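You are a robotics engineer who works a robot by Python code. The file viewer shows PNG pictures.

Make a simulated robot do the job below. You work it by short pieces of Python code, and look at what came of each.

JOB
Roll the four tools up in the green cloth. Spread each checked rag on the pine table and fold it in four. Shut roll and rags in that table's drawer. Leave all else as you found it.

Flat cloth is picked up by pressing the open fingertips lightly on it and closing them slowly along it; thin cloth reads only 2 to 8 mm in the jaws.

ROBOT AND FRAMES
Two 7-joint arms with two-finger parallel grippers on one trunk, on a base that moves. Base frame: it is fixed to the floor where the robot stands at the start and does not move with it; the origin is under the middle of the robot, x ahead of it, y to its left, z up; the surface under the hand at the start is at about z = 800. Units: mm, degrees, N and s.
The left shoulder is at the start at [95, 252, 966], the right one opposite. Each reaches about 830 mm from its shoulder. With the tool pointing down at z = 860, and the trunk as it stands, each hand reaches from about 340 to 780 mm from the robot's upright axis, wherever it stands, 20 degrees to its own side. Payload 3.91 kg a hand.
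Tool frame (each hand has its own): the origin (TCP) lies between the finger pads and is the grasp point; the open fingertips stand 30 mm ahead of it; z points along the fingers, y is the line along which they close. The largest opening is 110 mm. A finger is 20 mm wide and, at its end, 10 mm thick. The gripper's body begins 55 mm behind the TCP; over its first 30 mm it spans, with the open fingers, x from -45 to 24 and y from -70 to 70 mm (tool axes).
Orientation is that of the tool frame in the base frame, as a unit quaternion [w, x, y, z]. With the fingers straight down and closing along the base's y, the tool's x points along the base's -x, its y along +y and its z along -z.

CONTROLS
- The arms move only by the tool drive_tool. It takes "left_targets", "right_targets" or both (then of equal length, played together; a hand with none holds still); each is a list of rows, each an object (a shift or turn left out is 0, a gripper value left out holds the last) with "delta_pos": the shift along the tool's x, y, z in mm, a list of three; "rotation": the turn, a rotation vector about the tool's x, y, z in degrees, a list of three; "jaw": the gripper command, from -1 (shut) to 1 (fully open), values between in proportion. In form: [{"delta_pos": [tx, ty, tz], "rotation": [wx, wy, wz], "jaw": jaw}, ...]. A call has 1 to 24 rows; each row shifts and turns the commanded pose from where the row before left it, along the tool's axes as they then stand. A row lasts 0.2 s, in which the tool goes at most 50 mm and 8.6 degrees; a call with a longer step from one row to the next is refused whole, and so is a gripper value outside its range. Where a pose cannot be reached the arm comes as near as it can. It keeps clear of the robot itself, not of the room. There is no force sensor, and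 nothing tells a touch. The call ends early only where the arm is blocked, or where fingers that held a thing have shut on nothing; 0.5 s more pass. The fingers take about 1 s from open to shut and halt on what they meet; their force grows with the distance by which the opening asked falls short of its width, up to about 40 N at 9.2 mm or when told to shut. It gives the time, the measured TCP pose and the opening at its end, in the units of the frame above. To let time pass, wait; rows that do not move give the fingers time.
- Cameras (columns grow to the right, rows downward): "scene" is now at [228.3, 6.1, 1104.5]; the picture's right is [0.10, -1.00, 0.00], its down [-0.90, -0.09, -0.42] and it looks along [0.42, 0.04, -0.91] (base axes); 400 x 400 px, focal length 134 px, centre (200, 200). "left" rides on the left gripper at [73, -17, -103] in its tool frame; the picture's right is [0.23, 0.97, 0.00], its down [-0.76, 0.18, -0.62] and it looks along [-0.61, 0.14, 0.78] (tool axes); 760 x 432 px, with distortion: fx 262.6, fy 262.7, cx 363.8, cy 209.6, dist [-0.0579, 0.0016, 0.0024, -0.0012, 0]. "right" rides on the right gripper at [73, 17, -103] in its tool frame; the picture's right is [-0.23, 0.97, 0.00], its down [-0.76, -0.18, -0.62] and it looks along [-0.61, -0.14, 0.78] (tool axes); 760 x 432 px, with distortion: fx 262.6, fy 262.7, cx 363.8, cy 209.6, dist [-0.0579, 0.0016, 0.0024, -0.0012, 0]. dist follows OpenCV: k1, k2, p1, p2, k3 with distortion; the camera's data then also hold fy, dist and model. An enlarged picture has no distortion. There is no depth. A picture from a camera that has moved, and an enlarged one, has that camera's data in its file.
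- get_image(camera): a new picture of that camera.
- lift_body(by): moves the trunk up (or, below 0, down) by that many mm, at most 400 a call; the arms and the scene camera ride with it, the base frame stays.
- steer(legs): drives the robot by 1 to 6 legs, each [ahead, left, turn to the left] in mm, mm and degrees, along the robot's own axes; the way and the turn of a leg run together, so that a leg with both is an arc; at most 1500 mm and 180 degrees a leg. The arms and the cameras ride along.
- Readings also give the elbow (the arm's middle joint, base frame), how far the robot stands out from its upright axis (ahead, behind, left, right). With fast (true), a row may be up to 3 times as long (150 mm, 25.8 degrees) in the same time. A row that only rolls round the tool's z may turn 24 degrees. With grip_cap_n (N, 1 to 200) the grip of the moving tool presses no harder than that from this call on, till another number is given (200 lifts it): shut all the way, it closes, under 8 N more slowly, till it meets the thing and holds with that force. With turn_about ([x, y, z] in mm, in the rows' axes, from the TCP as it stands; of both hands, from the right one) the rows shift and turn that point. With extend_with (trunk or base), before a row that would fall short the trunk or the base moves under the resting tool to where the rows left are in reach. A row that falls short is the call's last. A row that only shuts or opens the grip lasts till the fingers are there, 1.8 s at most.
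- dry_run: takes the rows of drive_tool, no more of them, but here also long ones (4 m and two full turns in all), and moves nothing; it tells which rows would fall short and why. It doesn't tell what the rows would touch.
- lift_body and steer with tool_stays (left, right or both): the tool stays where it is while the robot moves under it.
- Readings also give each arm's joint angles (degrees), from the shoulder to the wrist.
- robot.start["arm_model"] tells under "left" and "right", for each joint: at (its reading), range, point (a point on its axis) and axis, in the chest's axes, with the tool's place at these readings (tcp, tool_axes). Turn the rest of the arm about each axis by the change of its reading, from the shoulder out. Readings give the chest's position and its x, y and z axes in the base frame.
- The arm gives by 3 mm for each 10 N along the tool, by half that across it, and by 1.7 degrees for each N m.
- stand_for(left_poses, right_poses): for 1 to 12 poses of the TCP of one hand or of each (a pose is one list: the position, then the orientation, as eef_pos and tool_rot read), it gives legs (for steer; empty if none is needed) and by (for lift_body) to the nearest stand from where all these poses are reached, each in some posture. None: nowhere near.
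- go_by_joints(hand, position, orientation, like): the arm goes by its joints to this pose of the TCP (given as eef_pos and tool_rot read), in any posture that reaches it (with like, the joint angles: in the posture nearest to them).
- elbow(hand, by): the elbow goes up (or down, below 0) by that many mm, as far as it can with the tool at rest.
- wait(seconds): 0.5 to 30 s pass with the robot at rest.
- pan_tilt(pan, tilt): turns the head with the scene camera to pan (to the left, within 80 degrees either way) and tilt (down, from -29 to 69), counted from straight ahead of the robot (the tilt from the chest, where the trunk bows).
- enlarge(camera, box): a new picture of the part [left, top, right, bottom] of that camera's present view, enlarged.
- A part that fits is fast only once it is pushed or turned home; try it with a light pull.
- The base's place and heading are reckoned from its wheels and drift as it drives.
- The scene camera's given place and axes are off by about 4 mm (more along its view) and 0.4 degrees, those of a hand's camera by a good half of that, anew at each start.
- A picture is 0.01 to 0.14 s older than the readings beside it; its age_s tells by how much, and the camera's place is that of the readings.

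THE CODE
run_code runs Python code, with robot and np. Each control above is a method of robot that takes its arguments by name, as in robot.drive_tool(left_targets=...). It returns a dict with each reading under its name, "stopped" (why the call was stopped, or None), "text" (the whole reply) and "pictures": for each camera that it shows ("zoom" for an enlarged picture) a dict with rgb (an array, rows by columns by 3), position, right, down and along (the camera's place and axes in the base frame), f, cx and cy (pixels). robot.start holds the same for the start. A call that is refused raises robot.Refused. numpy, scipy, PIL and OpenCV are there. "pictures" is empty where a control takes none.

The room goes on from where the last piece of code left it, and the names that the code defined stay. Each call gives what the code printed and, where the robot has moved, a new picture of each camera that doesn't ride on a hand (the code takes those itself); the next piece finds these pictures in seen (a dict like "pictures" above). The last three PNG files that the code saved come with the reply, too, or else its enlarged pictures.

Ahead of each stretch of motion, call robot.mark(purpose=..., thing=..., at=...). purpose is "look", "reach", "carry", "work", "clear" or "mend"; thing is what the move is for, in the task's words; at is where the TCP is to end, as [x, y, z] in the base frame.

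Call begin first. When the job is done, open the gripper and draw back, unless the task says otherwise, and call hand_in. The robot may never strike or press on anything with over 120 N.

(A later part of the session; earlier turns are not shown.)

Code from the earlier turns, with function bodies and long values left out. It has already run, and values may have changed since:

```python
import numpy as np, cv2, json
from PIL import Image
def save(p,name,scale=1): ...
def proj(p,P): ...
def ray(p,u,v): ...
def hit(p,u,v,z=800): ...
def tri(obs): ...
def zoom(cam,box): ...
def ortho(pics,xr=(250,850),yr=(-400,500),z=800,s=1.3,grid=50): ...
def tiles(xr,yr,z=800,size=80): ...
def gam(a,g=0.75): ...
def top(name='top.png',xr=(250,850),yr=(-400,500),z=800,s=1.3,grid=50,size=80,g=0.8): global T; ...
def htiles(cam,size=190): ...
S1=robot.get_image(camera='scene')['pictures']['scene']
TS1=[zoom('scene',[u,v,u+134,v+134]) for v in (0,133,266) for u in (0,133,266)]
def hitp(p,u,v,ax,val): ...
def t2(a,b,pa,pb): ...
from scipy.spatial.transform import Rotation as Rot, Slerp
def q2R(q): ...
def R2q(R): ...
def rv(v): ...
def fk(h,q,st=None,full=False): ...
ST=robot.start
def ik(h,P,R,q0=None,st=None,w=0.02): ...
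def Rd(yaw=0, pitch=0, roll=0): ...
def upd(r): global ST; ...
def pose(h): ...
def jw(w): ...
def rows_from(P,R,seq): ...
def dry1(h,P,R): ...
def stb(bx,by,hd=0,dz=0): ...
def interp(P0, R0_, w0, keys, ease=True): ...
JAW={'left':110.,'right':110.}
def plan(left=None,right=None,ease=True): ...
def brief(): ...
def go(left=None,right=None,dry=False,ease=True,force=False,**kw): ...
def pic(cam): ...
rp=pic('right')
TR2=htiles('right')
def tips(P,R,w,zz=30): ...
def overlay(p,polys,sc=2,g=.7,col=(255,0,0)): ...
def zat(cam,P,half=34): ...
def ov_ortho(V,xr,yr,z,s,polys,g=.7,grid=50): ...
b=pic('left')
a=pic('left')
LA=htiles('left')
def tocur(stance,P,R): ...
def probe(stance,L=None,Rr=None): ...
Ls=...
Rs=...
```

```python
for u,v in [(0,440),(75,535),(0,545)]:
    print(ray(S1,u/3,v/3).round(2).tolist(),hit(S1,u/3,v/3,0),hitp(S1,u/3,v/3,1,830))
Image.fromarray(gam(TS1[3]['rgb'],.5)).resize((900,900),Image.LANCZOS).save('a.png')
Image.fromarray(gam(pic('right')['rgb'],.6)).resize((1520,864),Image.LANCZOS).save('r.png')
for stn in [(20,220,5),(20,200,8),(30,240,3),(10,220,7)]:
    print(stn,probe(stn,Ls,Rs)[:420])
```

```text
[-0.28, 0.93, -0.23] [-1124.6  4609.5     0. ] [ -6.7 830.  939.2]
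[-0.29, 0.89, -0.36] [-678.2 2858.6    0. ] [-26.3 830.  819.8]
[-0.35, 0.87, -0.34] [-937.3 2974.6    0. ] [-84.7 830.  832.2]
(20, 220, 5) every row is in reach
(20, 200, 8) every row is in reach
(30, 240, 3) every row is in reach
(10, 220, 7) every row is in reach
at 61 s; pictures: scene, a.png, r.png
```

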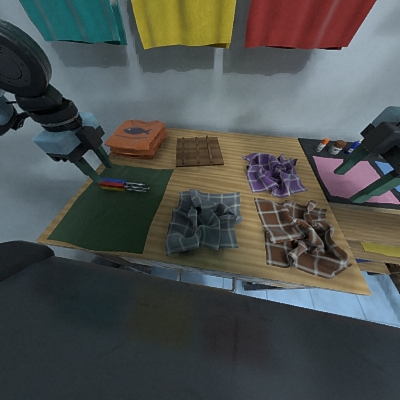

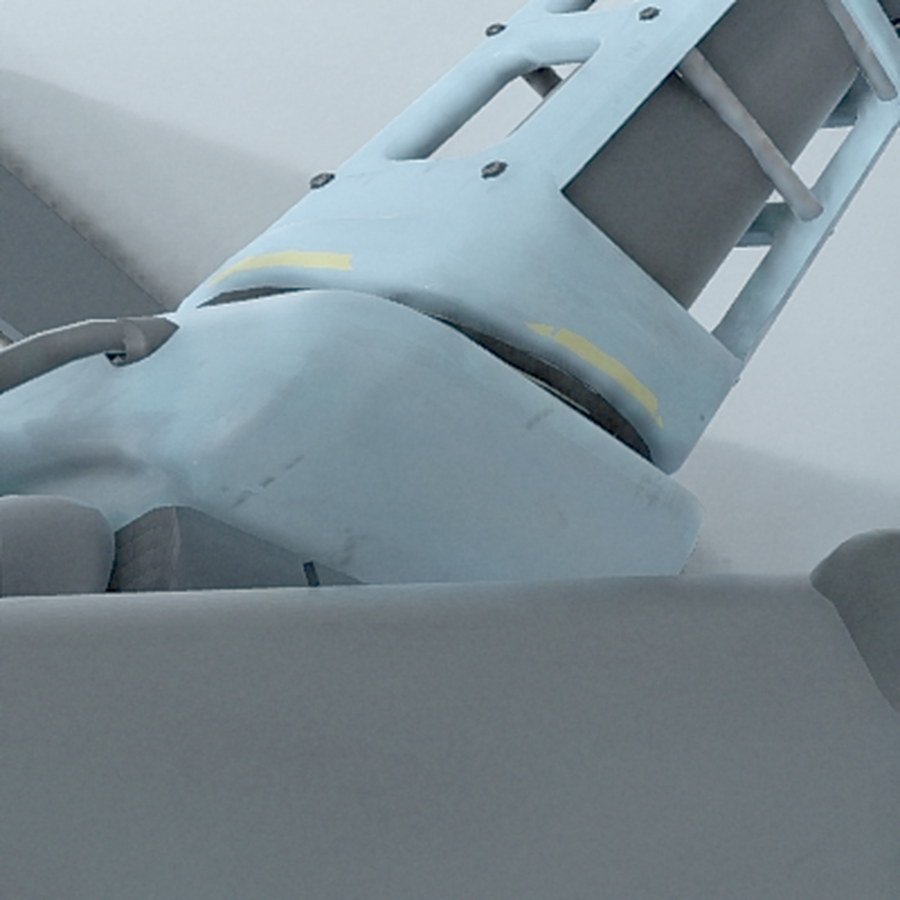

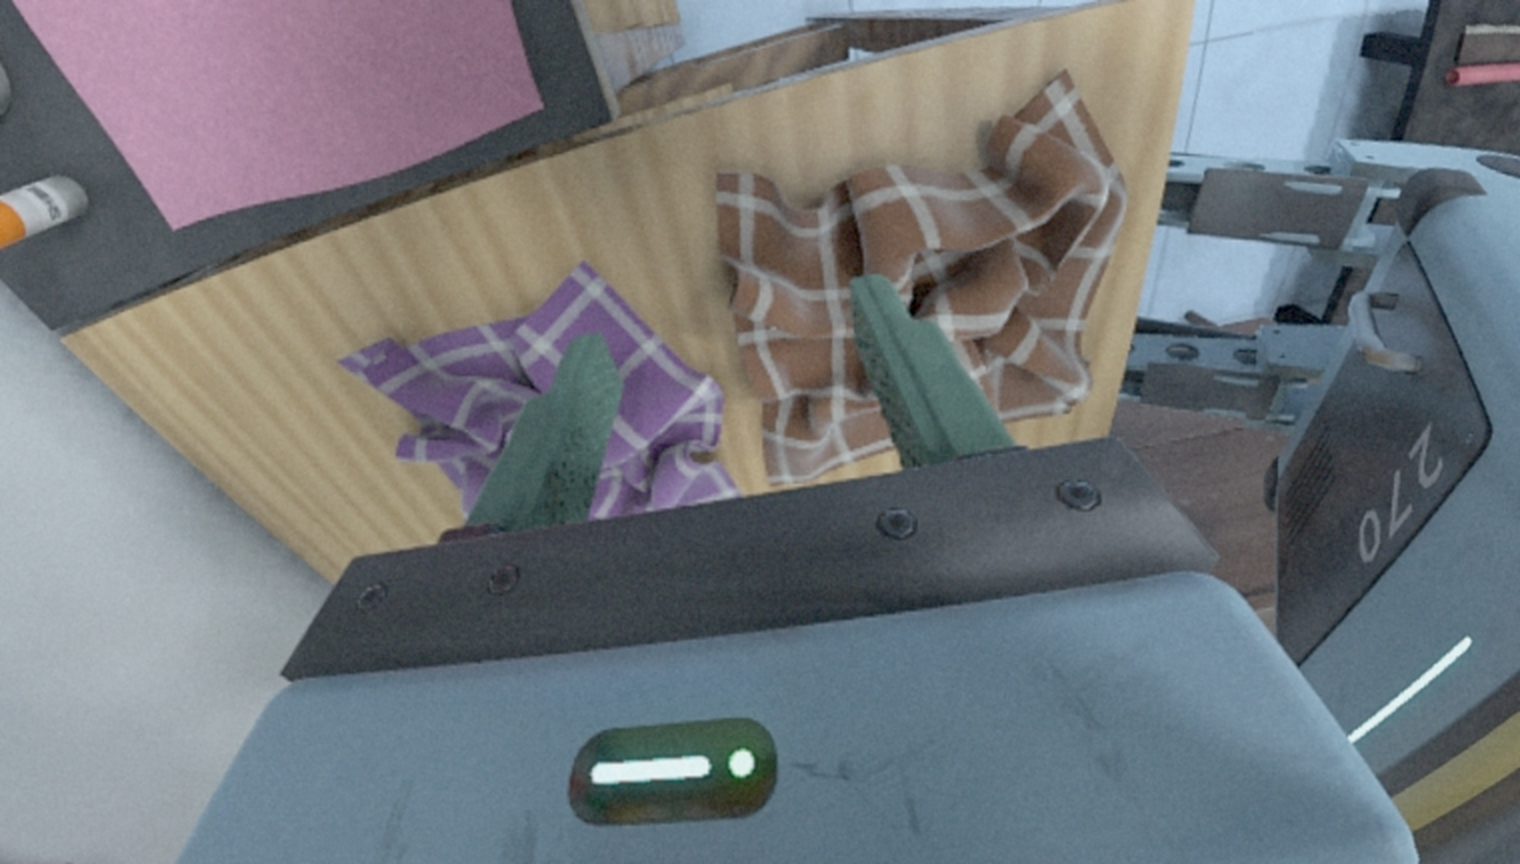

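```python
rp2=pic('right')
for u,v in [(1020,395),(1130,400),(1200,412),(1290,440)]: print('edge1',hit(rp,u/2,v/2,0))
for u,v in [(1130,462),(1290,438),(1238,508)]: print('seam/knob',hitp(rp,u/2,v/2,1,600),hitp(rp,u/2,v/2,1,800),hit(rp,u/2,v/2,0))
z2=zoom('right',[540,130,700,330]); Image.fromarray(gam(z2['rgb'],.6)).resize((1520,864),Image.LANCZOS).save('r.png')
Image.fromarray(gam(ortho(TR2,(-900,500),(-300,1100),0,.7,100),.6)).save('a.png')
TR3=htiles('right')
Image.fromarray(gam(ortho(TR3,(-900,500),(-300,1100),0,.7,100),.6)).save('b.png')
```

```text
edge1 [-77.1 551.5   0. ]
edge1 [-365.6  631.5    0. ]
edge1 [-572.   717.3    0. ]
edge1 [-890.4  890.9    0. ]
seam/knob [-227.   600.   227.5] [-373.3  800.    57.1] [-422.4  867.1    0. ]
seam/knob [-575.8  600.   237.6] [-796.   800.    69.3] [-886.8  882.4    0. ]
seam/knob [-350.   600.   388.8] [-522.3  800.   252.6] [-842. 1171.    0.]
at 61 s; pictures: r.png, a.png, b.png
```

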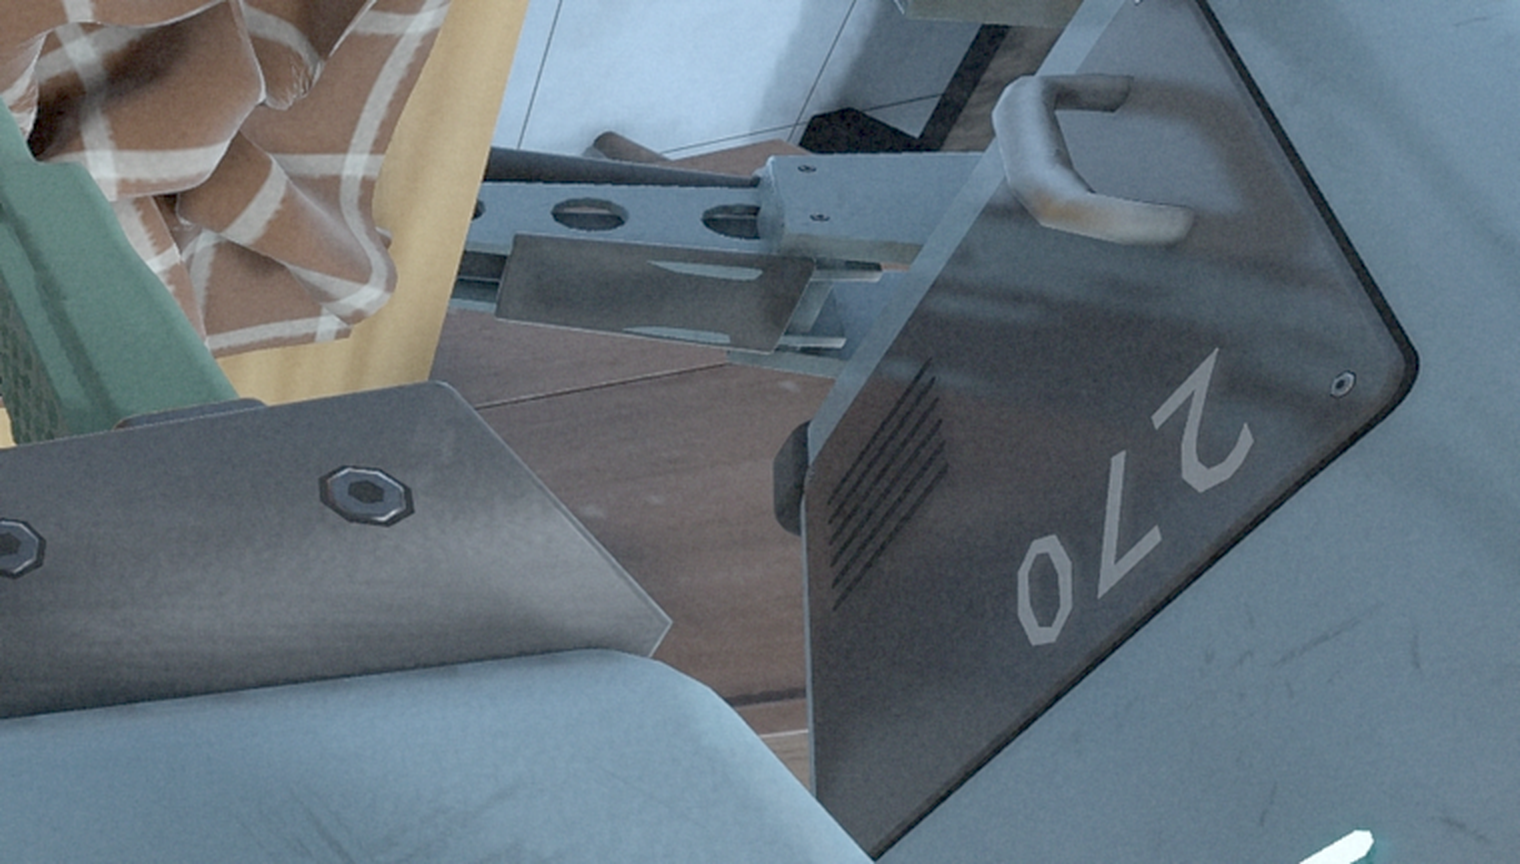

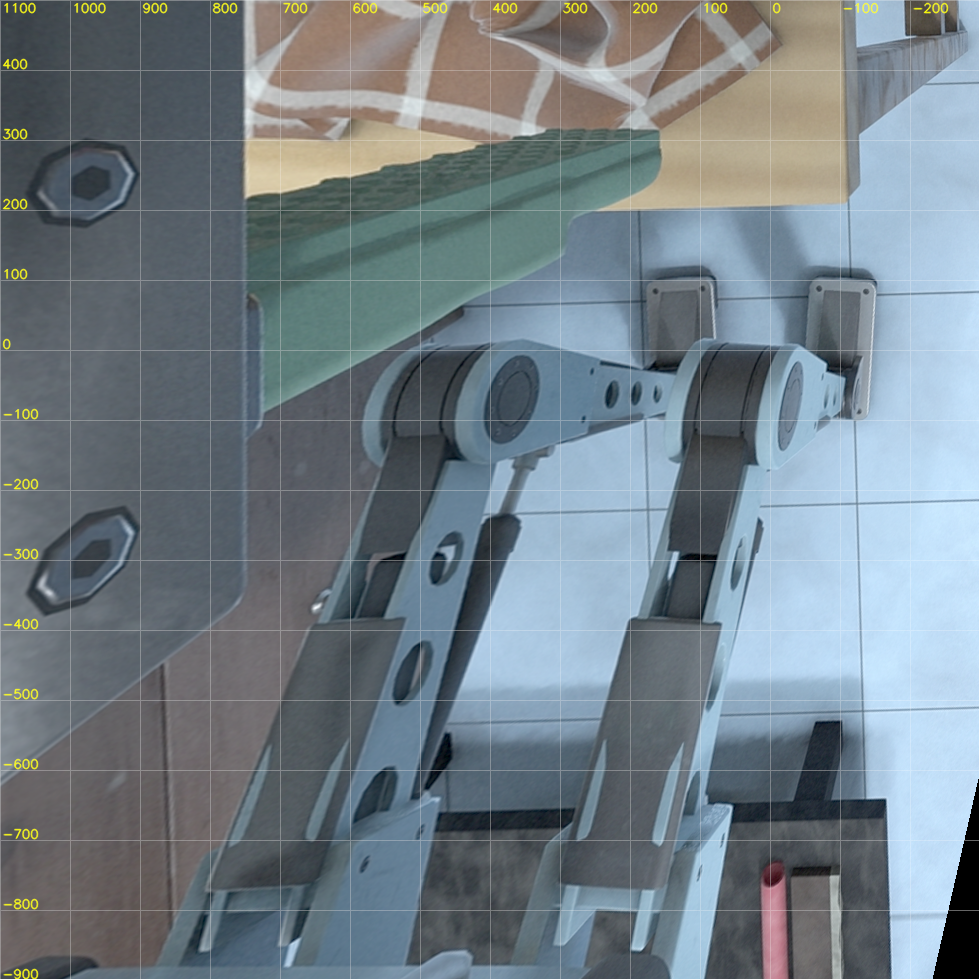

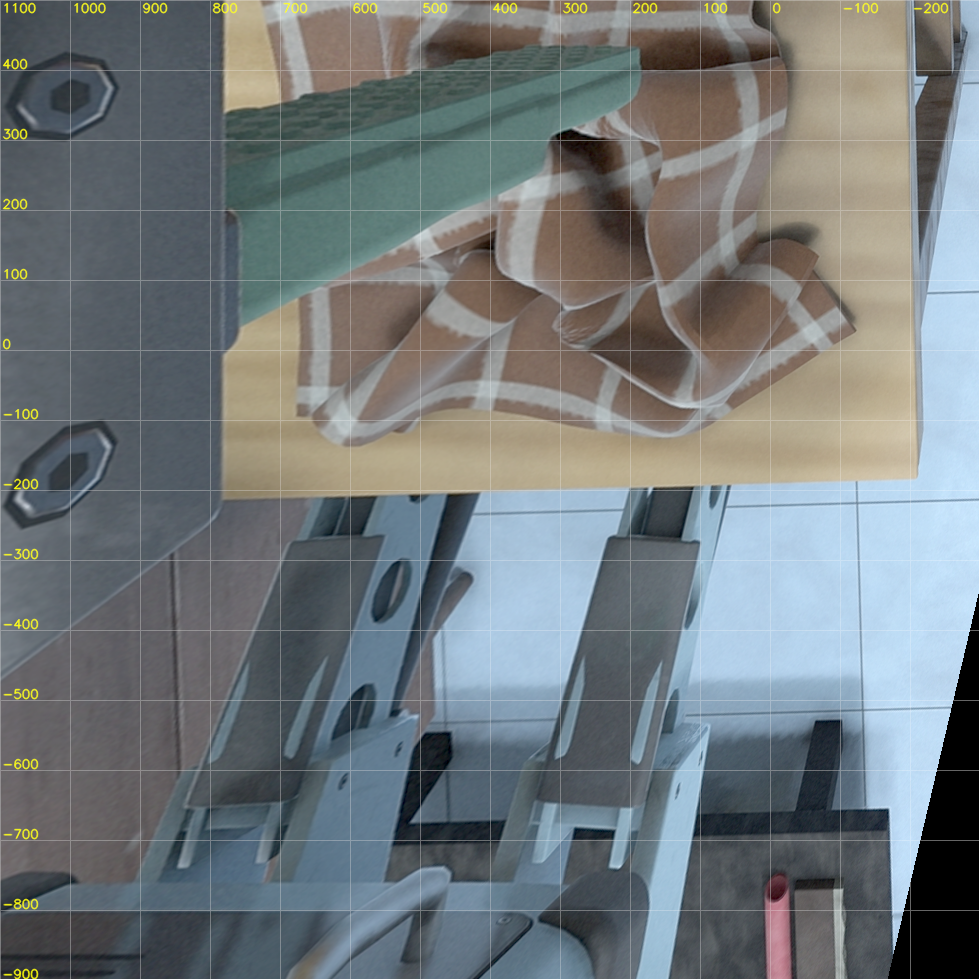

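```python
for u,v in [(760,700),(780,735),(600,385)]: print(hitp(z2,u/2,v/2,1,430))
robot.mark(purpose='look',thing='chest of drawers beside the robot',at=[570,346,885])
upd(robot.pan_tilt(pan=80,tilt=35))
S4=pic('scene')
TS4=[zoom('scene',[u,v,u+134,v+134]) for v in (0,133,266) for u in (0,133,266)]
im=np.vstack([np.hstack([t['rgb'] for t in TS4[i*3:i*3+3]]) for i in range(3)])
Image.fromarray(gam(im,.6)).save('a.png')
print({k:v for k,v in S4.items() if k!='rgb'})
```

```text
[ 15.6 430.  663.3]
[ 22.4 430.  687.5]
[-81.3 430.  367.3]
{'position': array([ 298.4,  117.3, 1147.6]), 'right': array([ 1. , -0.2,  0. ]), 'down': array([-0.1, -0.6, -0.8]), 'along': array([ 0.1,  0.8, -0.6]), 'f': 134.3, 'cx': 200.0, 'cy': 200.0, 'age_s': 0.049}
at 63 s; pictures: scene, a.png
```

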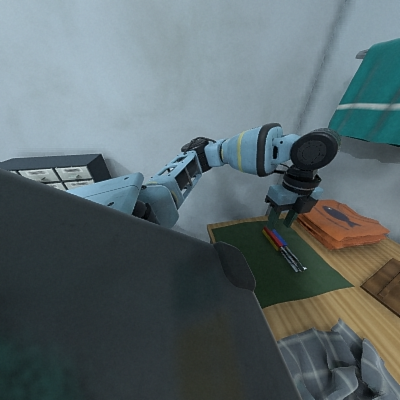

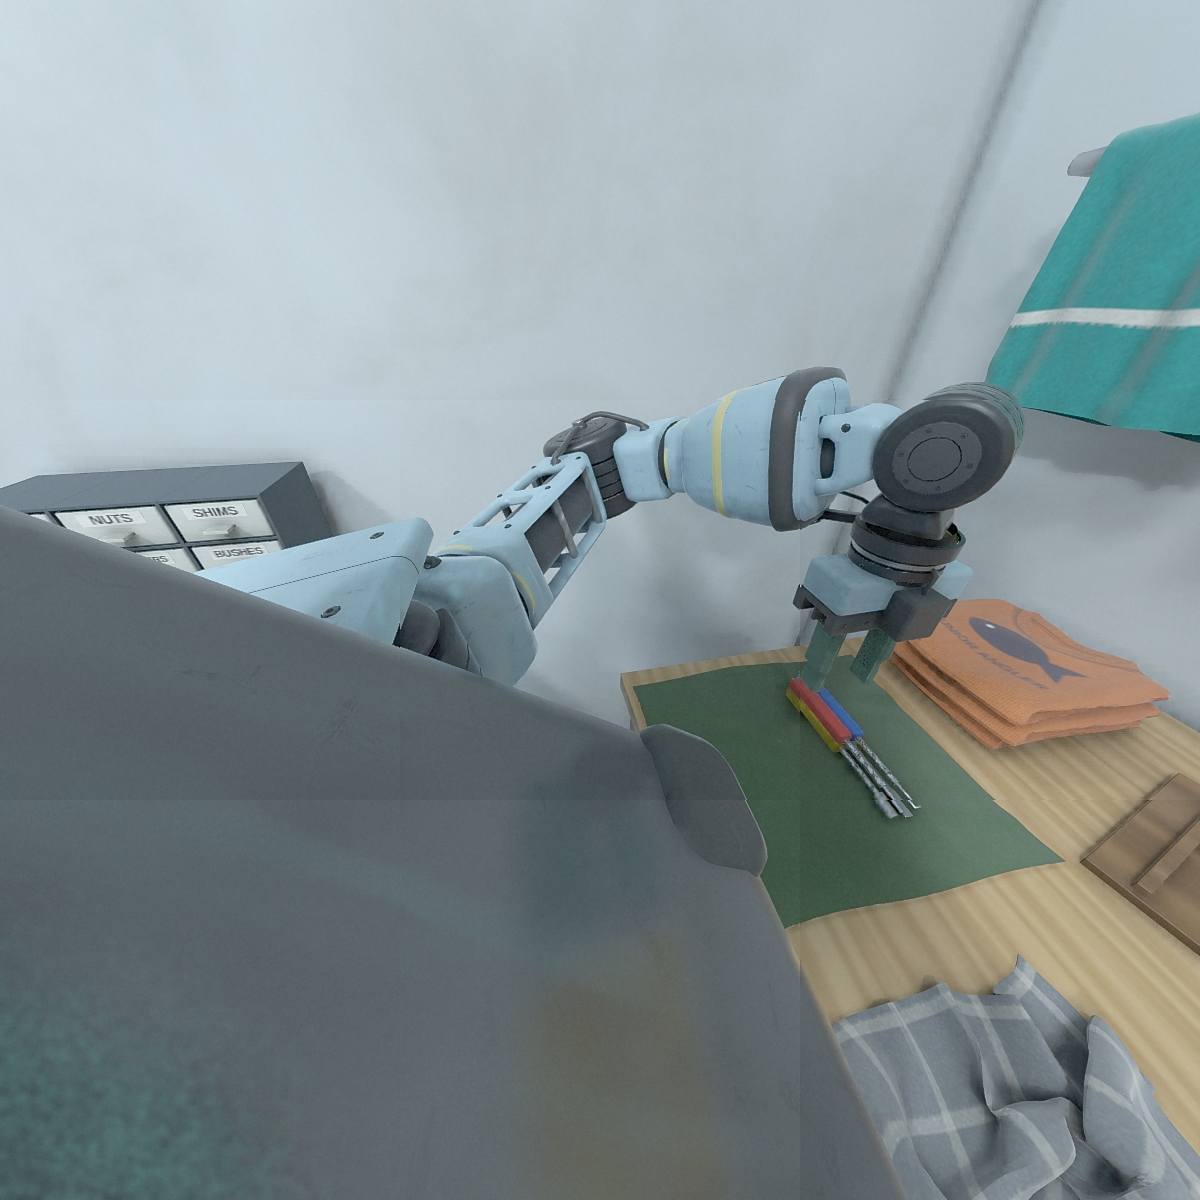

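```python
def leg_to(x,y,h):
    cx,cy,ch=ST['robot x, y, heading']; d=(rv([0,0,-ch])@np.array([x-cx,y-cy,0]))[:2]; th=np.radians(h-ch)
    if abs(th)>1e-4:
        V=np.array([[np.sin(th),-(1-np.cos(th))],[1-np.cos(th),np.sin(th)]])/th; d=np.linalg.solve(V,d)
    return [float(d[0]),float(d[1]),float(h-ch)]
pr=probe((25,185,10),Ls,Rs); print(pr)
assert 'every row' in pr
robot.mark(purpose='reach',thing='far edge of the green cloth',at=[668,385,860])
upd(robot.pan_tilt(pan=0,tilt=52))
r=upd(robot.steer(legs=[leg_to(25,185,10)],tool_stays='left')); print(r['stopped']); brief()
T4=top(xr=(370,800),yr=(-100,500),s=2)
```

```text
every row is in reach
stopped in leg 1: the robot was blocked (the scanner: something stands in the base's way); the commanded pose is now the measured one
  left [571.4 344.9 885.4] z-axis [0.0, 0.0, -1.0] y-axis [1.0, 0.03, 0.0] open 44.9 q [137.2, 33.8, -85.2, 98.2, 99.7, -99.0, -29.4] elb [390.9, 589.0, 1022.8]
  right [564.2 -77.6 929.8] z-axis [-0.0, 0.0, -1.0] y-axis [-0.99, -0.11, 0.0] open 70.0 q [142.2, 54.7, -82.0, 110.5, 105.7, -105.4, -31.4] elb [413.9, -332.1, 1030.0]
  t 70.8 base [58.4, 140.5, 6.6] chest [134.4, 145.7, 982.3]
at 71 s; pictures: scene, top.png
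```

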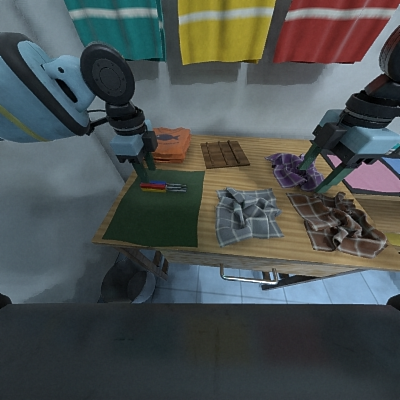

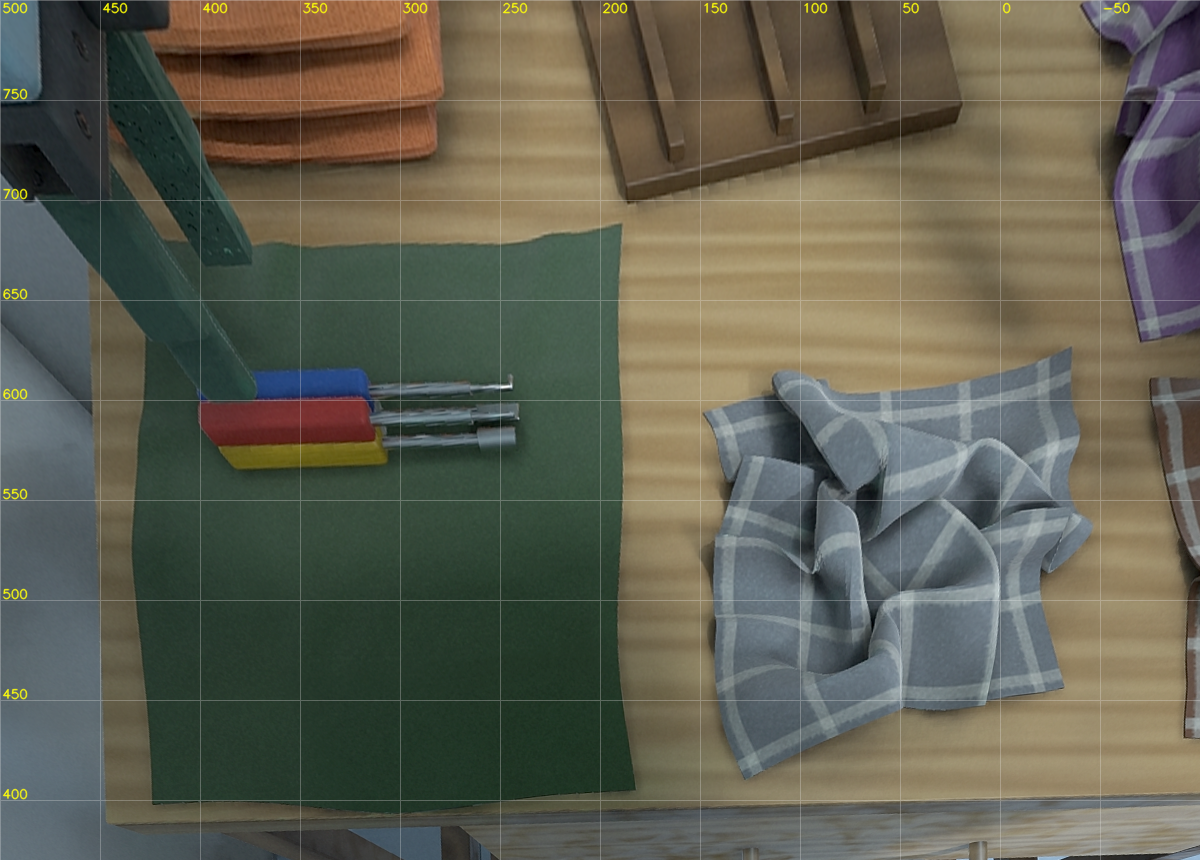

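```python
print(r['text'])
cur=tuple(ST['robot x, y, heading'])
print(probe(cur,Ls,None)); print(probe(cur,None,Rs)); print(probe(cur,Ls,Rs))
for ro in (10,20):
    Rs2=[([640,225,880],Rd(91,5,ro)),([672,225,830],Rd(91,0,ro)),([545,225,850],Rd(91,30,ro)),([572,240,830],Rd(91,0,ro)),([560,240,840],Rd(91,30,ro)),([545,240,835],Rd(91,58,ro))]
    print(ro,probe(cur,None,Rs2))
for stn in [(58,140,12),(58,140,16),(30,130,12),(30,130,16)]:
    print(stn,probe(stn,Ls,Rs)[:420])
```

```text
t: 70.8
left_eef_pos: [571.4, 344.9, 885.4]
left_tool_rot: [0.0, 0.698, 0.716, 0.0]
left_opening: 44.9
left_joint angles: [137.2, 33.8, -85.2, 98.2, 99.7, -99.0, -29.4]
left_elbow: [390.9, 589.0, 1022.8]
right_eef_pos: [564.2, -77.6, 929.8]
right_tool_rot: [0.0, 0.745, -0.667, -0.002]
right_opening: 70.0
right_joint angles: [142.2, 54.7, -82.0, 110.5, 105.7, -105.4, -31.4]
right_elbow: [413.9, -332.1, 1030.0]
trunk travel left (down, up): [-229.0, 286.0]
robot x, y, heading: [58.4, 140.5, 6.6]
stands out: [590.0, 320.0, 480.0, 580.0]
chest position: [134.4, 145.7, 982.3]
chest axes: [[0.7899, 0.0891, -0.6067], [-0.1121, 0.9937, 0.0], [0.6029, 0.068, 0.7949]]
head pan, tilt: [0.1, 51.9]
stopped in leg 1: the robot was blocked (the scanner: something stands in the base's way); the commanded pose is now the measured one
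every row is in reach
every row is in reach
every row is in reach
10 every row is in reach
20 every row is in reach
(58, 140, 12) every row is in reach
(58, 140, 16) every row is in reach
(30, 130, 12) every row is in reach
(30, 130, 16) every row is in reach
at 71 s; pictures: scene
```

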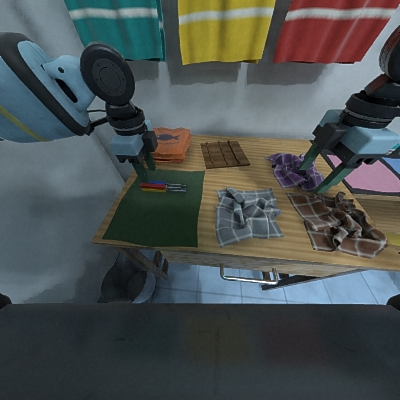

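```python
CMD={h:pose(h) for h in ('left','right')}
def sync():
    for h in CMD: CMD[h]=pose(h)
def plan(left=None,right=None,ease=True):
    out={};seqs={}
    for h,k in (('left',left),('right',right)):
        if k is None: continue
        P,R=CMD[h]; seqs[h]=interp(P,R,JAW[h],k,ease)
    n=max(len(s) for s in seqs.values())
    for h,s in seqs.items():
        s+= [s[-1]]*(n-len(s)); P,R=CMD[h]; out[h+'_targets']=rows_from(P,R,s)
    return out,seqs
def brief(hs=('left','right')):
    for h in hs:
        P,R=pose(h); print(' ',h,P,'z-ax',np.round(R[:,2],2).tolist(),'y-ax',np.round(R[:,1],2).tolist(),'open',ST[h+'_opening'],'q',np.round(ST[h+'_joint angles']).astype(int).tolist(),'elb',np.round(ST[h+'_elbow']).astype(int).tolist())
    print('  t',ST['t'],'base',ST['robot x, y, heading'],'chest',ST['chest position'])
def go(left=None,right=None,dry=False,ease=True,force=False,**kw):
    a,seqs=plan(left,right,ease)
    for k,rows in a.items():
        mp=max(np.linalg.norm(r['delta_pos']) for r in rows); mr=max(np.linalg.norm(r['rotation']) for r in rows)
        mt=max([np.linalg.norm(r['rotation']) for r in rows if np.linalg.norm(r['rotation'][:2])>1e-2]+[0])
        if dry or mp>50 or mt>8.6 or len(rows)>24: print(k,len(rows),'rows, max step',round(mp,1),round(mr,1))
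    d=robot.dry_run(**a)['text']
    if dry or 'every row is in reach' not in d: print('DRY:',d)
    if dry: return
    if 'every row is in reach' not in d and not force: raise RuntimeError('not in reach')
    r=upd(robot.drive_tool(**a,**kw))
    for h,s in seqs.items():
        JAW[h]=s[-1][2]; e=pose(h)[0]-s[-1][0]; CMD[h]=(s[-1][0].copy(),s[-1][1].copy())
        print(' ',h,'err',e,'rot err',np.degrees(Rot.from_matrix(pose(h)[1]@s[-1][1].T).as_rotvec()))
    brief(tuple(seqs))
    if r['stopped']:
        print('STOPPED',r['stopped'])
        if 'now the measured' in r['stopped']: sync()
        if not force: raise RuntimeError('stopped')
    return r
robot.mark(purpose='reach',thing='far edge of the green cloth',at=[651,385,830])
go(left=[(4,[600,362,890],None,38),(4,[645,383,880],Rd(-89,0),30),(3,[651,385,858],None,30)],
   right=[(4,[605,70,925],Rd(93),50),(4,[652,205,890],Rd(92),30),(3,[660,230,862],Rd(92),30)])
LA=htiles('left');RA=htiles('right')
a=ov_ortho(LA,(540,720),(260,460),798,4,tips(pose('left')[0],pose('left')[1],30),grid=20)
b=ov_ortho(RA,(540,720),(150,350),802,4,tips(pose('right')[0],pose('right')[1],30),grid=20)
Image.fromarray(np.hstack([a,b])).save('a.png')
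```

```text
right_targets 11 rows, max step 50.4 0.8
Traceback (most recent call last):
  File "code28", line 38, in <module>
    go(left=[(4,[600,362,890],None,38),(4,[645,383,880],Rd(-89,0),30),(3,[651,385,858],None,30)],
    ~~^^^^^^^^^^^^^^^^^^^^^^^^^^^^^^^^^^^^^^^^^^^^^^^^^^^^^^^^^^^^^^^^^^^^^^^^^^^^^^^^^^^^^^^^^^^
  File "code28", line 27, in go
    r=upd(robot.drive_tool(**a,**kw))
          ~~~~~~~~~~~~~~~~^^^^^^^^^^
Refused: row 3 steps farther than a row can; nothing moved
at 71 s; pictures: scene
```

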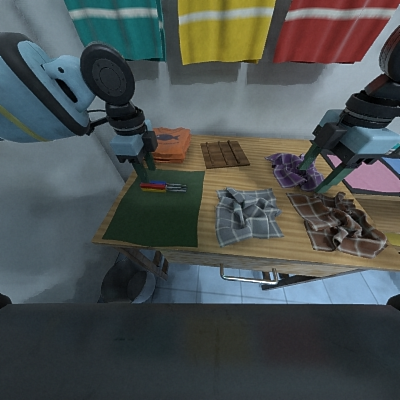

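```python
go(left=[(5,[600,362,890],None,38),(4,[645,383,880],Rd(-89,0),30),(3,[651,385,858],None,30)],
   right=[(5,[605,70,925],Rd(93),50),(4,[652,205,890],Rd(92),30),(3,[660,230,862],Rd(92),30)])
LA=htiles('left');RA=htiles('right')
a=ov_ortho(LA,(540,720),(260,460),798,4,tips(pose('left')[0],pose('left')[1],30),grid=20)
b=ov_ortho(RA,(540,720),(150,350),802,4,tips(pose('right')[0],pose('right')[1],30),grid=20)
Image.fromarray(np.hstack([a,b])).save('a.png')
```

```text
left err [-0.4  0.1  0.2] rot err [ 0.  0. -0.]
  right err [-0.2  0.2  0.6] rot err [-0.2  0.1 -0.1]
  left [650.6 385.1 858.2] z-ax [0.0, 0.0, -1.0] y-ax [1.0, 0.02, 0.0] open 28.9 q [134, 30, -86, 78, 94, -98, -46] elb [407, 569, 1004]
  right [659.8 230.2 862.6] z-ax [-0.0, -0.0, -1.0] y-ax [-1.0, -0.03, 0.0] open 29.9 q [135, -1, -88, 57, 96, -96, -27] elb [502, -32, 1018]
  t 73.6 base [58.4, 140.5, 6.6] chest [134.4, 145.7, 982.3]
at 74 s; pictures: scene, a.png
```

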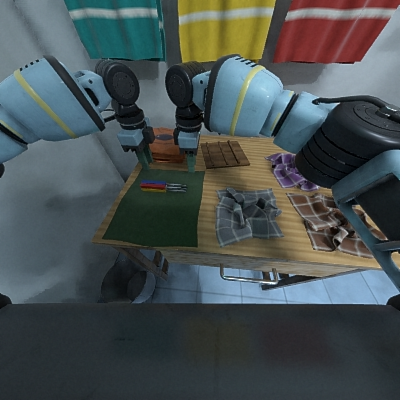

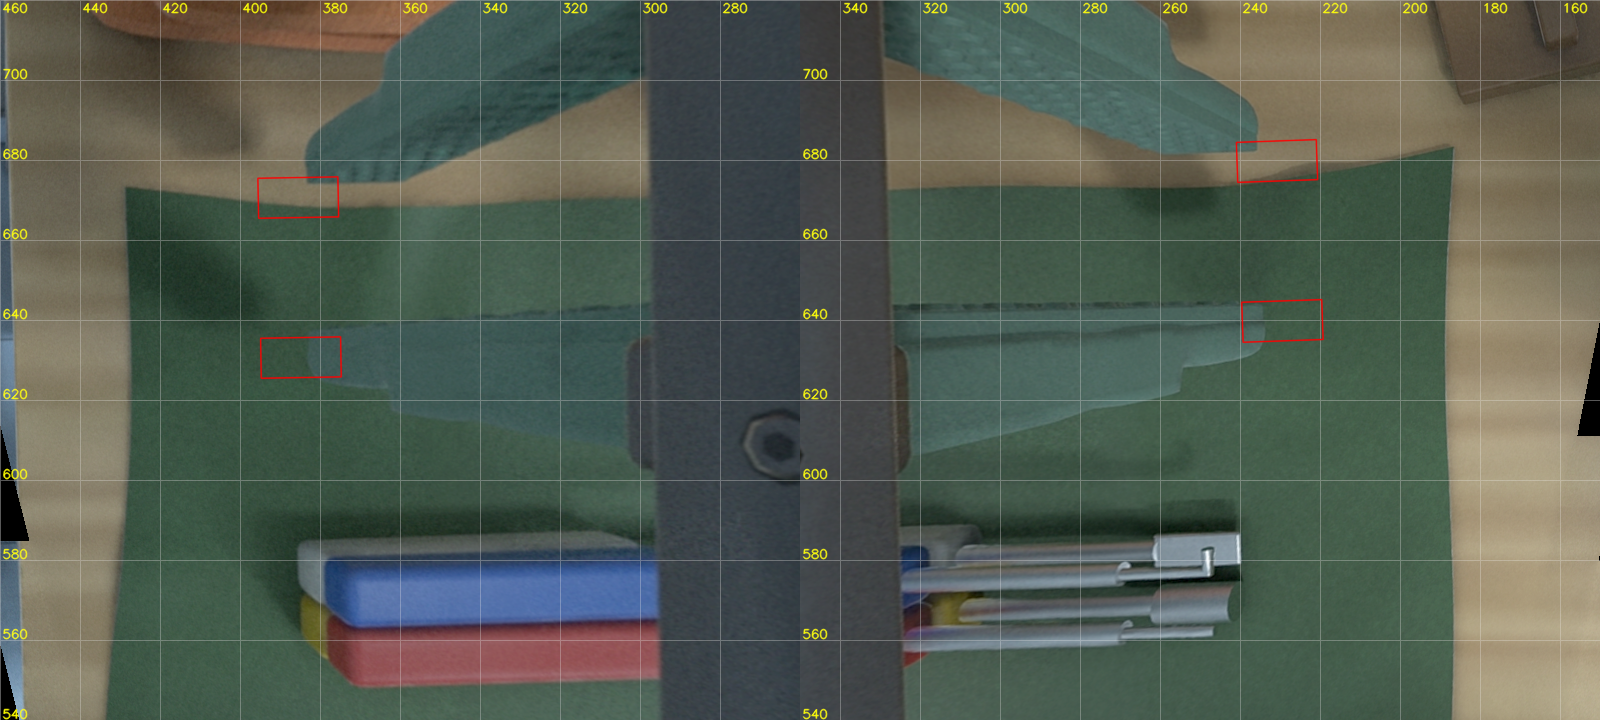

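```python
go(left=[(4,[647.5,385,828],None,30)],right=[(4,[654.5,230,831],None,30)])
def tipviews(name='a.png',half=55,hs=('left','right'),g=.6):
    ims=[]
    for h in hs:
        P,R=pose(h); ims.append(gam(zat(h,P+R[:,2]*25,half)['rgb'],g))
    Image.fromarray(np.hstack(ims)).save(name)
tipviews()
Image.fromarray(gam(zat('scene',[640,310,810],45)['rgb'],.6)).resize((900,900),Image.LANCZOS).save('b.png')
```

```text
left err [-0.3 -0.4  1. ] rot err [ 0.  0. -0.]
  right err [ 0.7 -0.3  3.6] rot err [ 0.  -0.3 -0.2]
  left [647.2 384.6 829. ] z-ax [0.0, 0.0, -1.0] y-ax [1.0, 0.02, 0.0] open 28.9 q [132, 31, -88, 80, 93, -94, -46] elb [405, 574, 993]
  right [655.2 229.7 834.6] z-ax [0.01, 0.0, -1.0] y-ax [-1.0, -0.03, -0.01] open 30.3 q [134, 0, -91, 60, 96, -92, -25] elb [504, -39, 1007]
  t 74.7 base [58.4, 140.4, 6.6] chest [133.9, 145.5, 982.4]
at 75 s; pictures: scene, a.png, b.png
```

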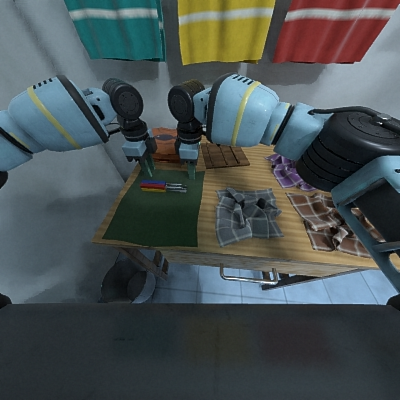

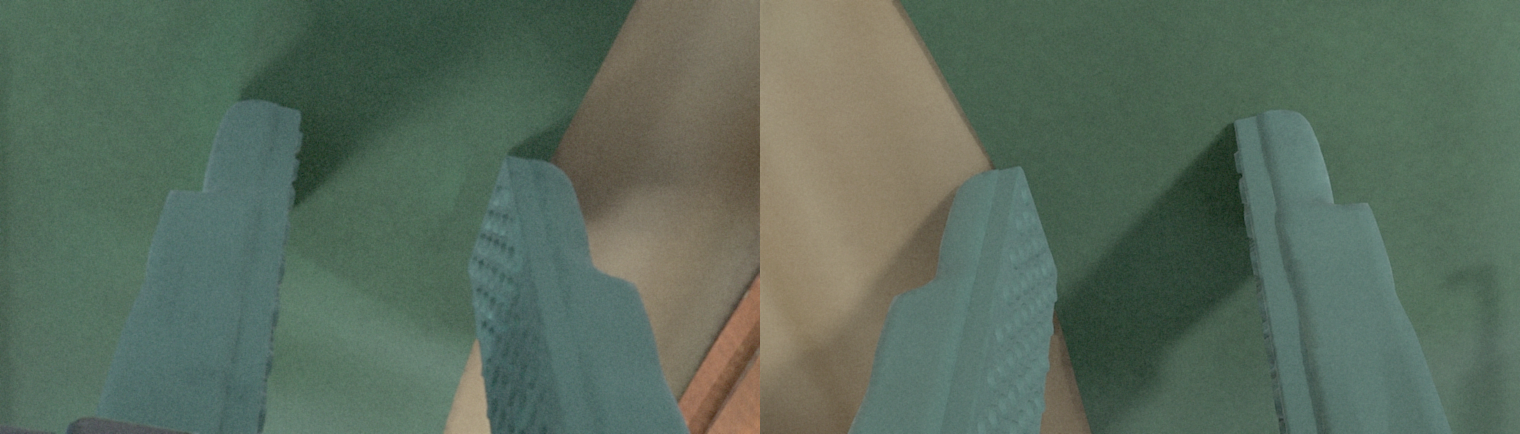

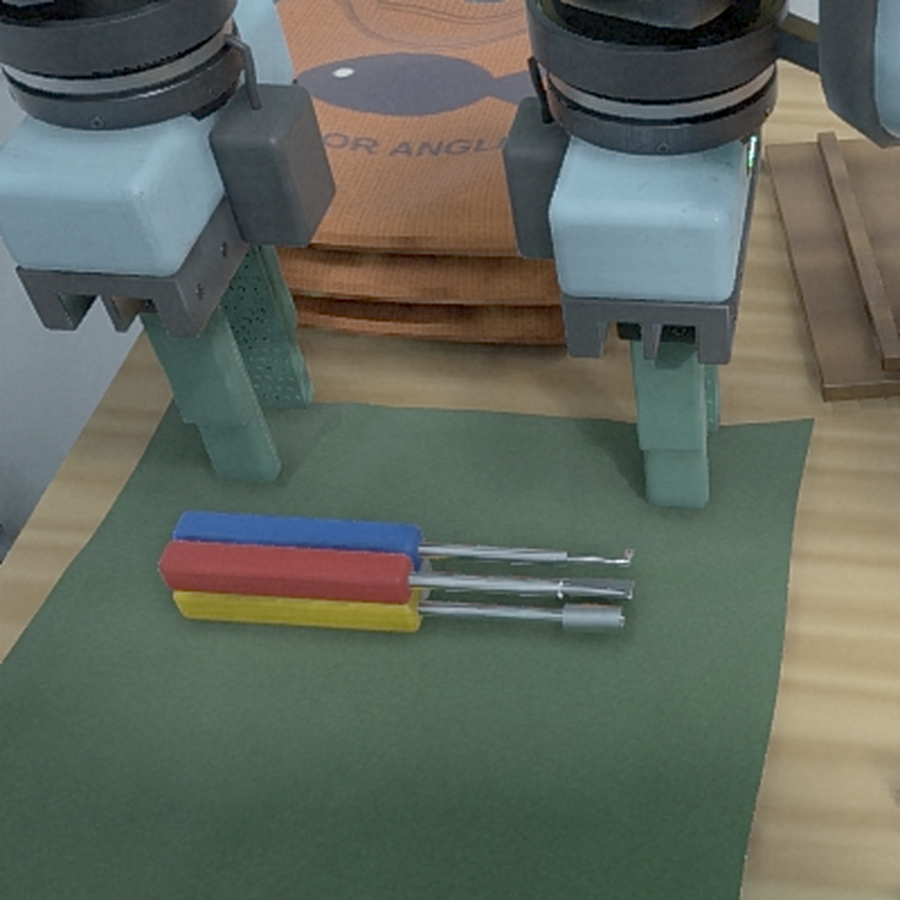

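```python
robot.mark(purpose='work',thing='pinch the far edge of the green cloth',at=[635,385,828])
go(left=[(6,[635,385,827.5],None,0)],right=[(6,[642,230,833],None,0)],ease=False,grip_cap_n=200)
tipviews()
Image.fromarray(gam(zat('scene',[640,310,810],45)['rgb'],.6)).resize((900,900),Image.LANCZOS).save('b.png')
```

```text
left err [-0.3  0.2  1.2] rot err [ 0.  -0.3 -0. ]
  right err [-0.2 -0.8  1.6] rot err [ 0.2 -0.3 -0.1]
  left [634.7 385.2 828.7] z-ax [0.01, 0.0, -1.0] y-ax [1.0, 0.02, 0.01] open 5.1 q [131, 32, -88, 84, 93, -94, -43] elb [399, 584, 992]
  right [641.8 229.2 834.6] z-ax [0.01, 0.0, -1.0] y-ax [-1.0, -0.03, -0.01] open 2.0 q [134, 2, -90, 65, 96, -92, -22] elb [506, -48, 1007]
  t 76.4 base [58.4, 140.5, 6.6] chest [134.3, 145.6, 982.2]
at 76 s; pictures: scene, a.png, b.png
```

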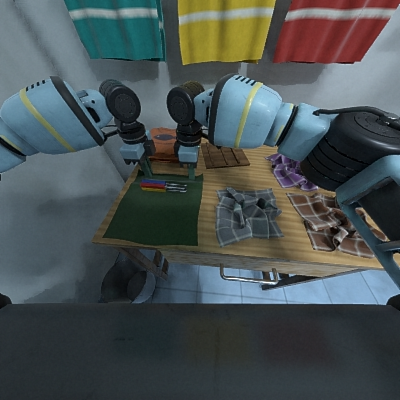

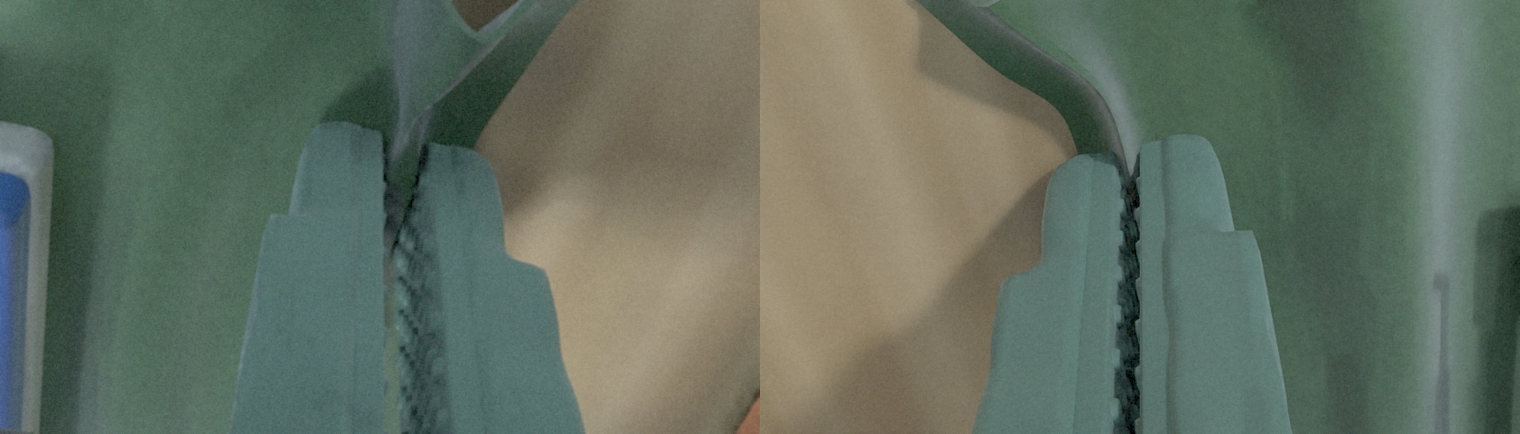

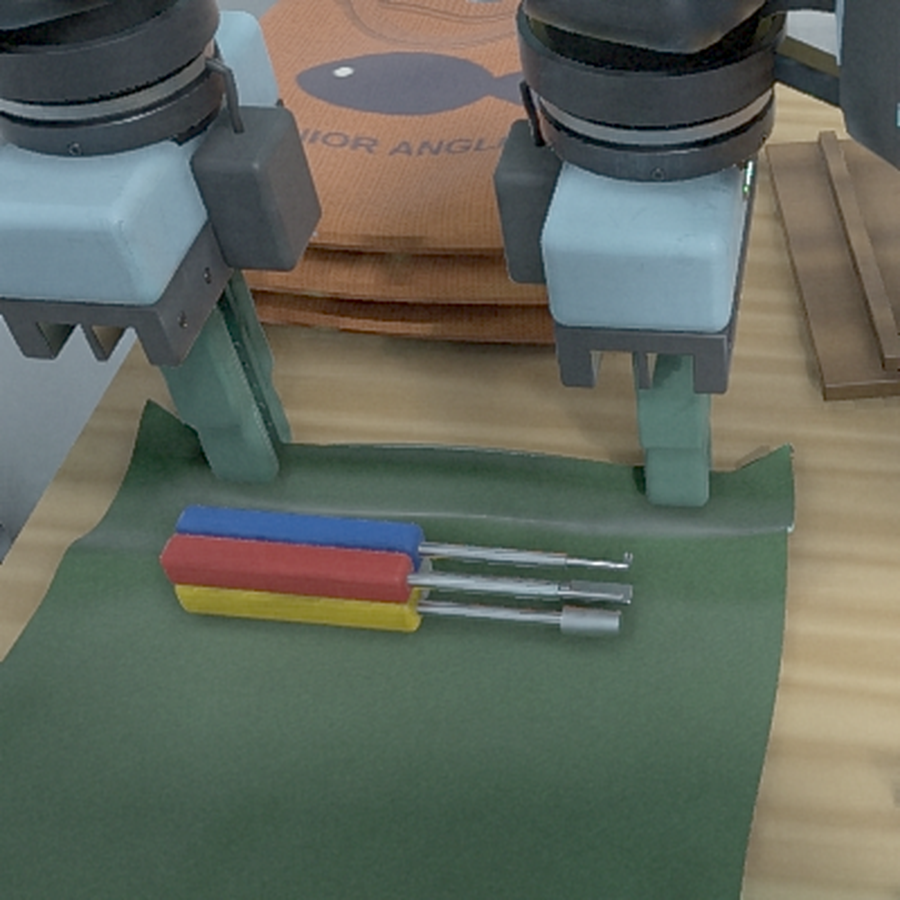

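```python
def K(n,tip,R,w=None): return (n,np.array(tip,float)-30*R[:,2],R,w)
robot.mark(purpose='work',thing='fold the flap of the green cloth over the tools',at=[543,385,855])
pl=[(631,816,5),(620,834,12),(603,845,20),(586,848,28),(572,843,36),(564,835,44)]
go(left=[K(2,[x,385,z],Rd(-89,p)) for x,z,p in pl],right=[K(2,[x+d,230,z+5.6],Rd(92,p)) for (x,z,p),d in zip(pl,[7,6,5,4,2,0])])
tipviews(half=90)
Image.fromarray(gam(zat('scene',[580,310,815],45)['rgb'],.6)).resize((900,900),Image.LANCZOS).save('b.png')
```

```text
left err [ 0.4 -0.6 -0.2] rot err [-0.1  0.2 -0. ]
  right err [-0.3 -0.5 -0.2] rot err [ 0.2 -0.   0.1]
  left [543.6 384.4 856.4] z-ax [0.69, -0.0, -0.72] y-ax [0.72, 0.02, 0.69] open 2.0 q [131, 55, -89, 137, 51, -81, -10] elb [308, 675, 986]
  right [542.9 229.5 862. ] z-ax [0.69, 0.0, -0.72] y-ax [-0.72, -0.03, -0.69] open 2.0 q [146, 4, -101, 113, 64, -93, 24] elb [494, -59, 1073]
  t 79.3 base [58.4, 140.5, 6.6] chest [134.4, 145.6, 982.8]
at 79 s; pictures: scene, a.png, b.png
```

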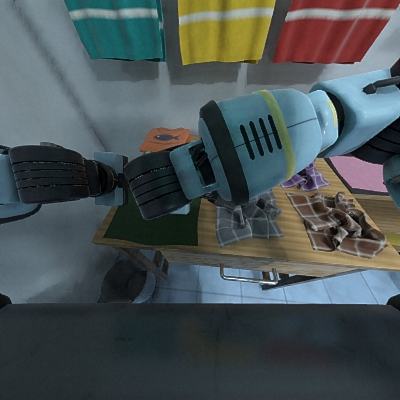

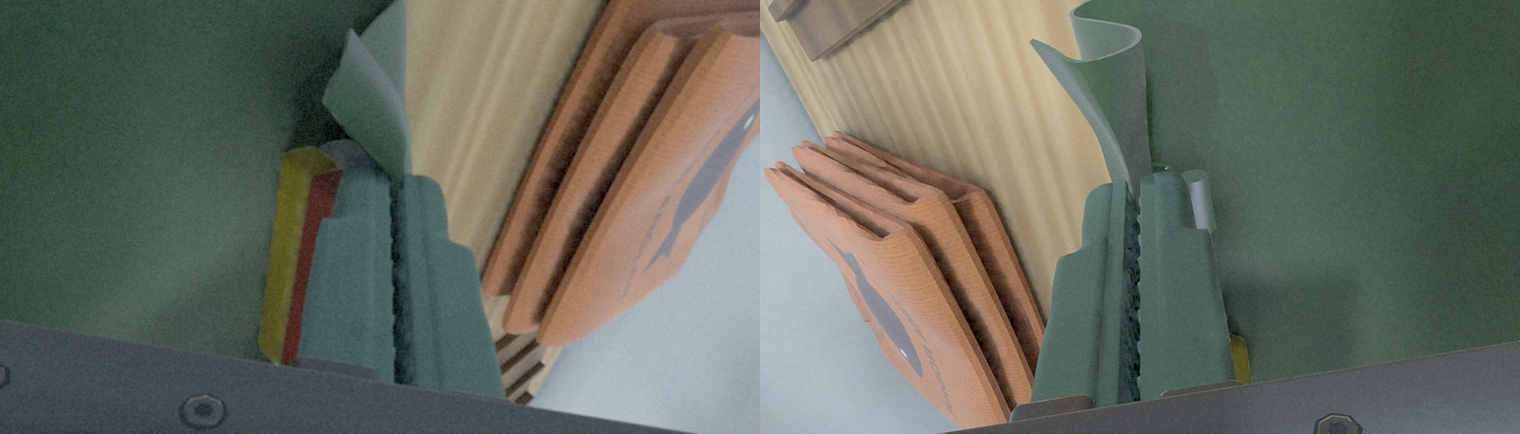

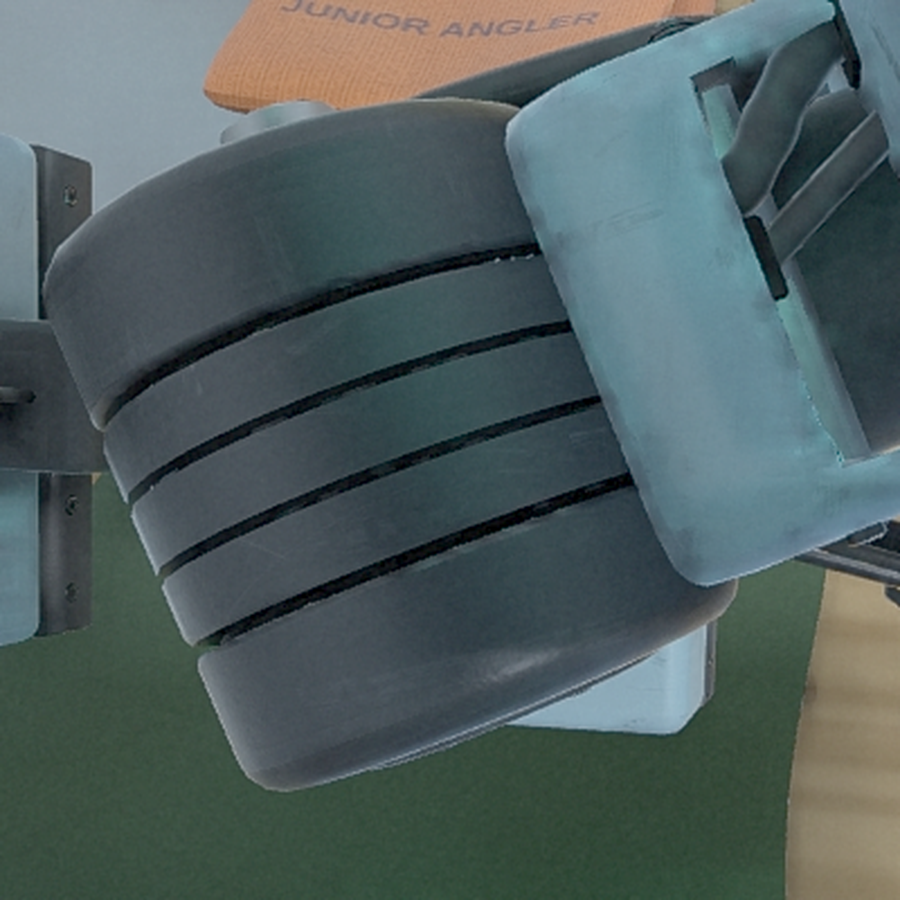

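```python
def bigview(h,P,half,name,sc=2,g=.55):
    z=zat(h,P,half); Image.fromarray(gam(z['rgb'],g)).resize((int(z['rgb'].shape[1]*sc),int(z['rgb'].shape[0]*sc)),Image.LANCZOS).save(name); return z
ZL=bigview('left',[575,400,820],60,'l.png'); ZR=bigview('right',[575,215,825],60,'r.png')
```

```text
at 79 s; pictures: l.png, r.png
```

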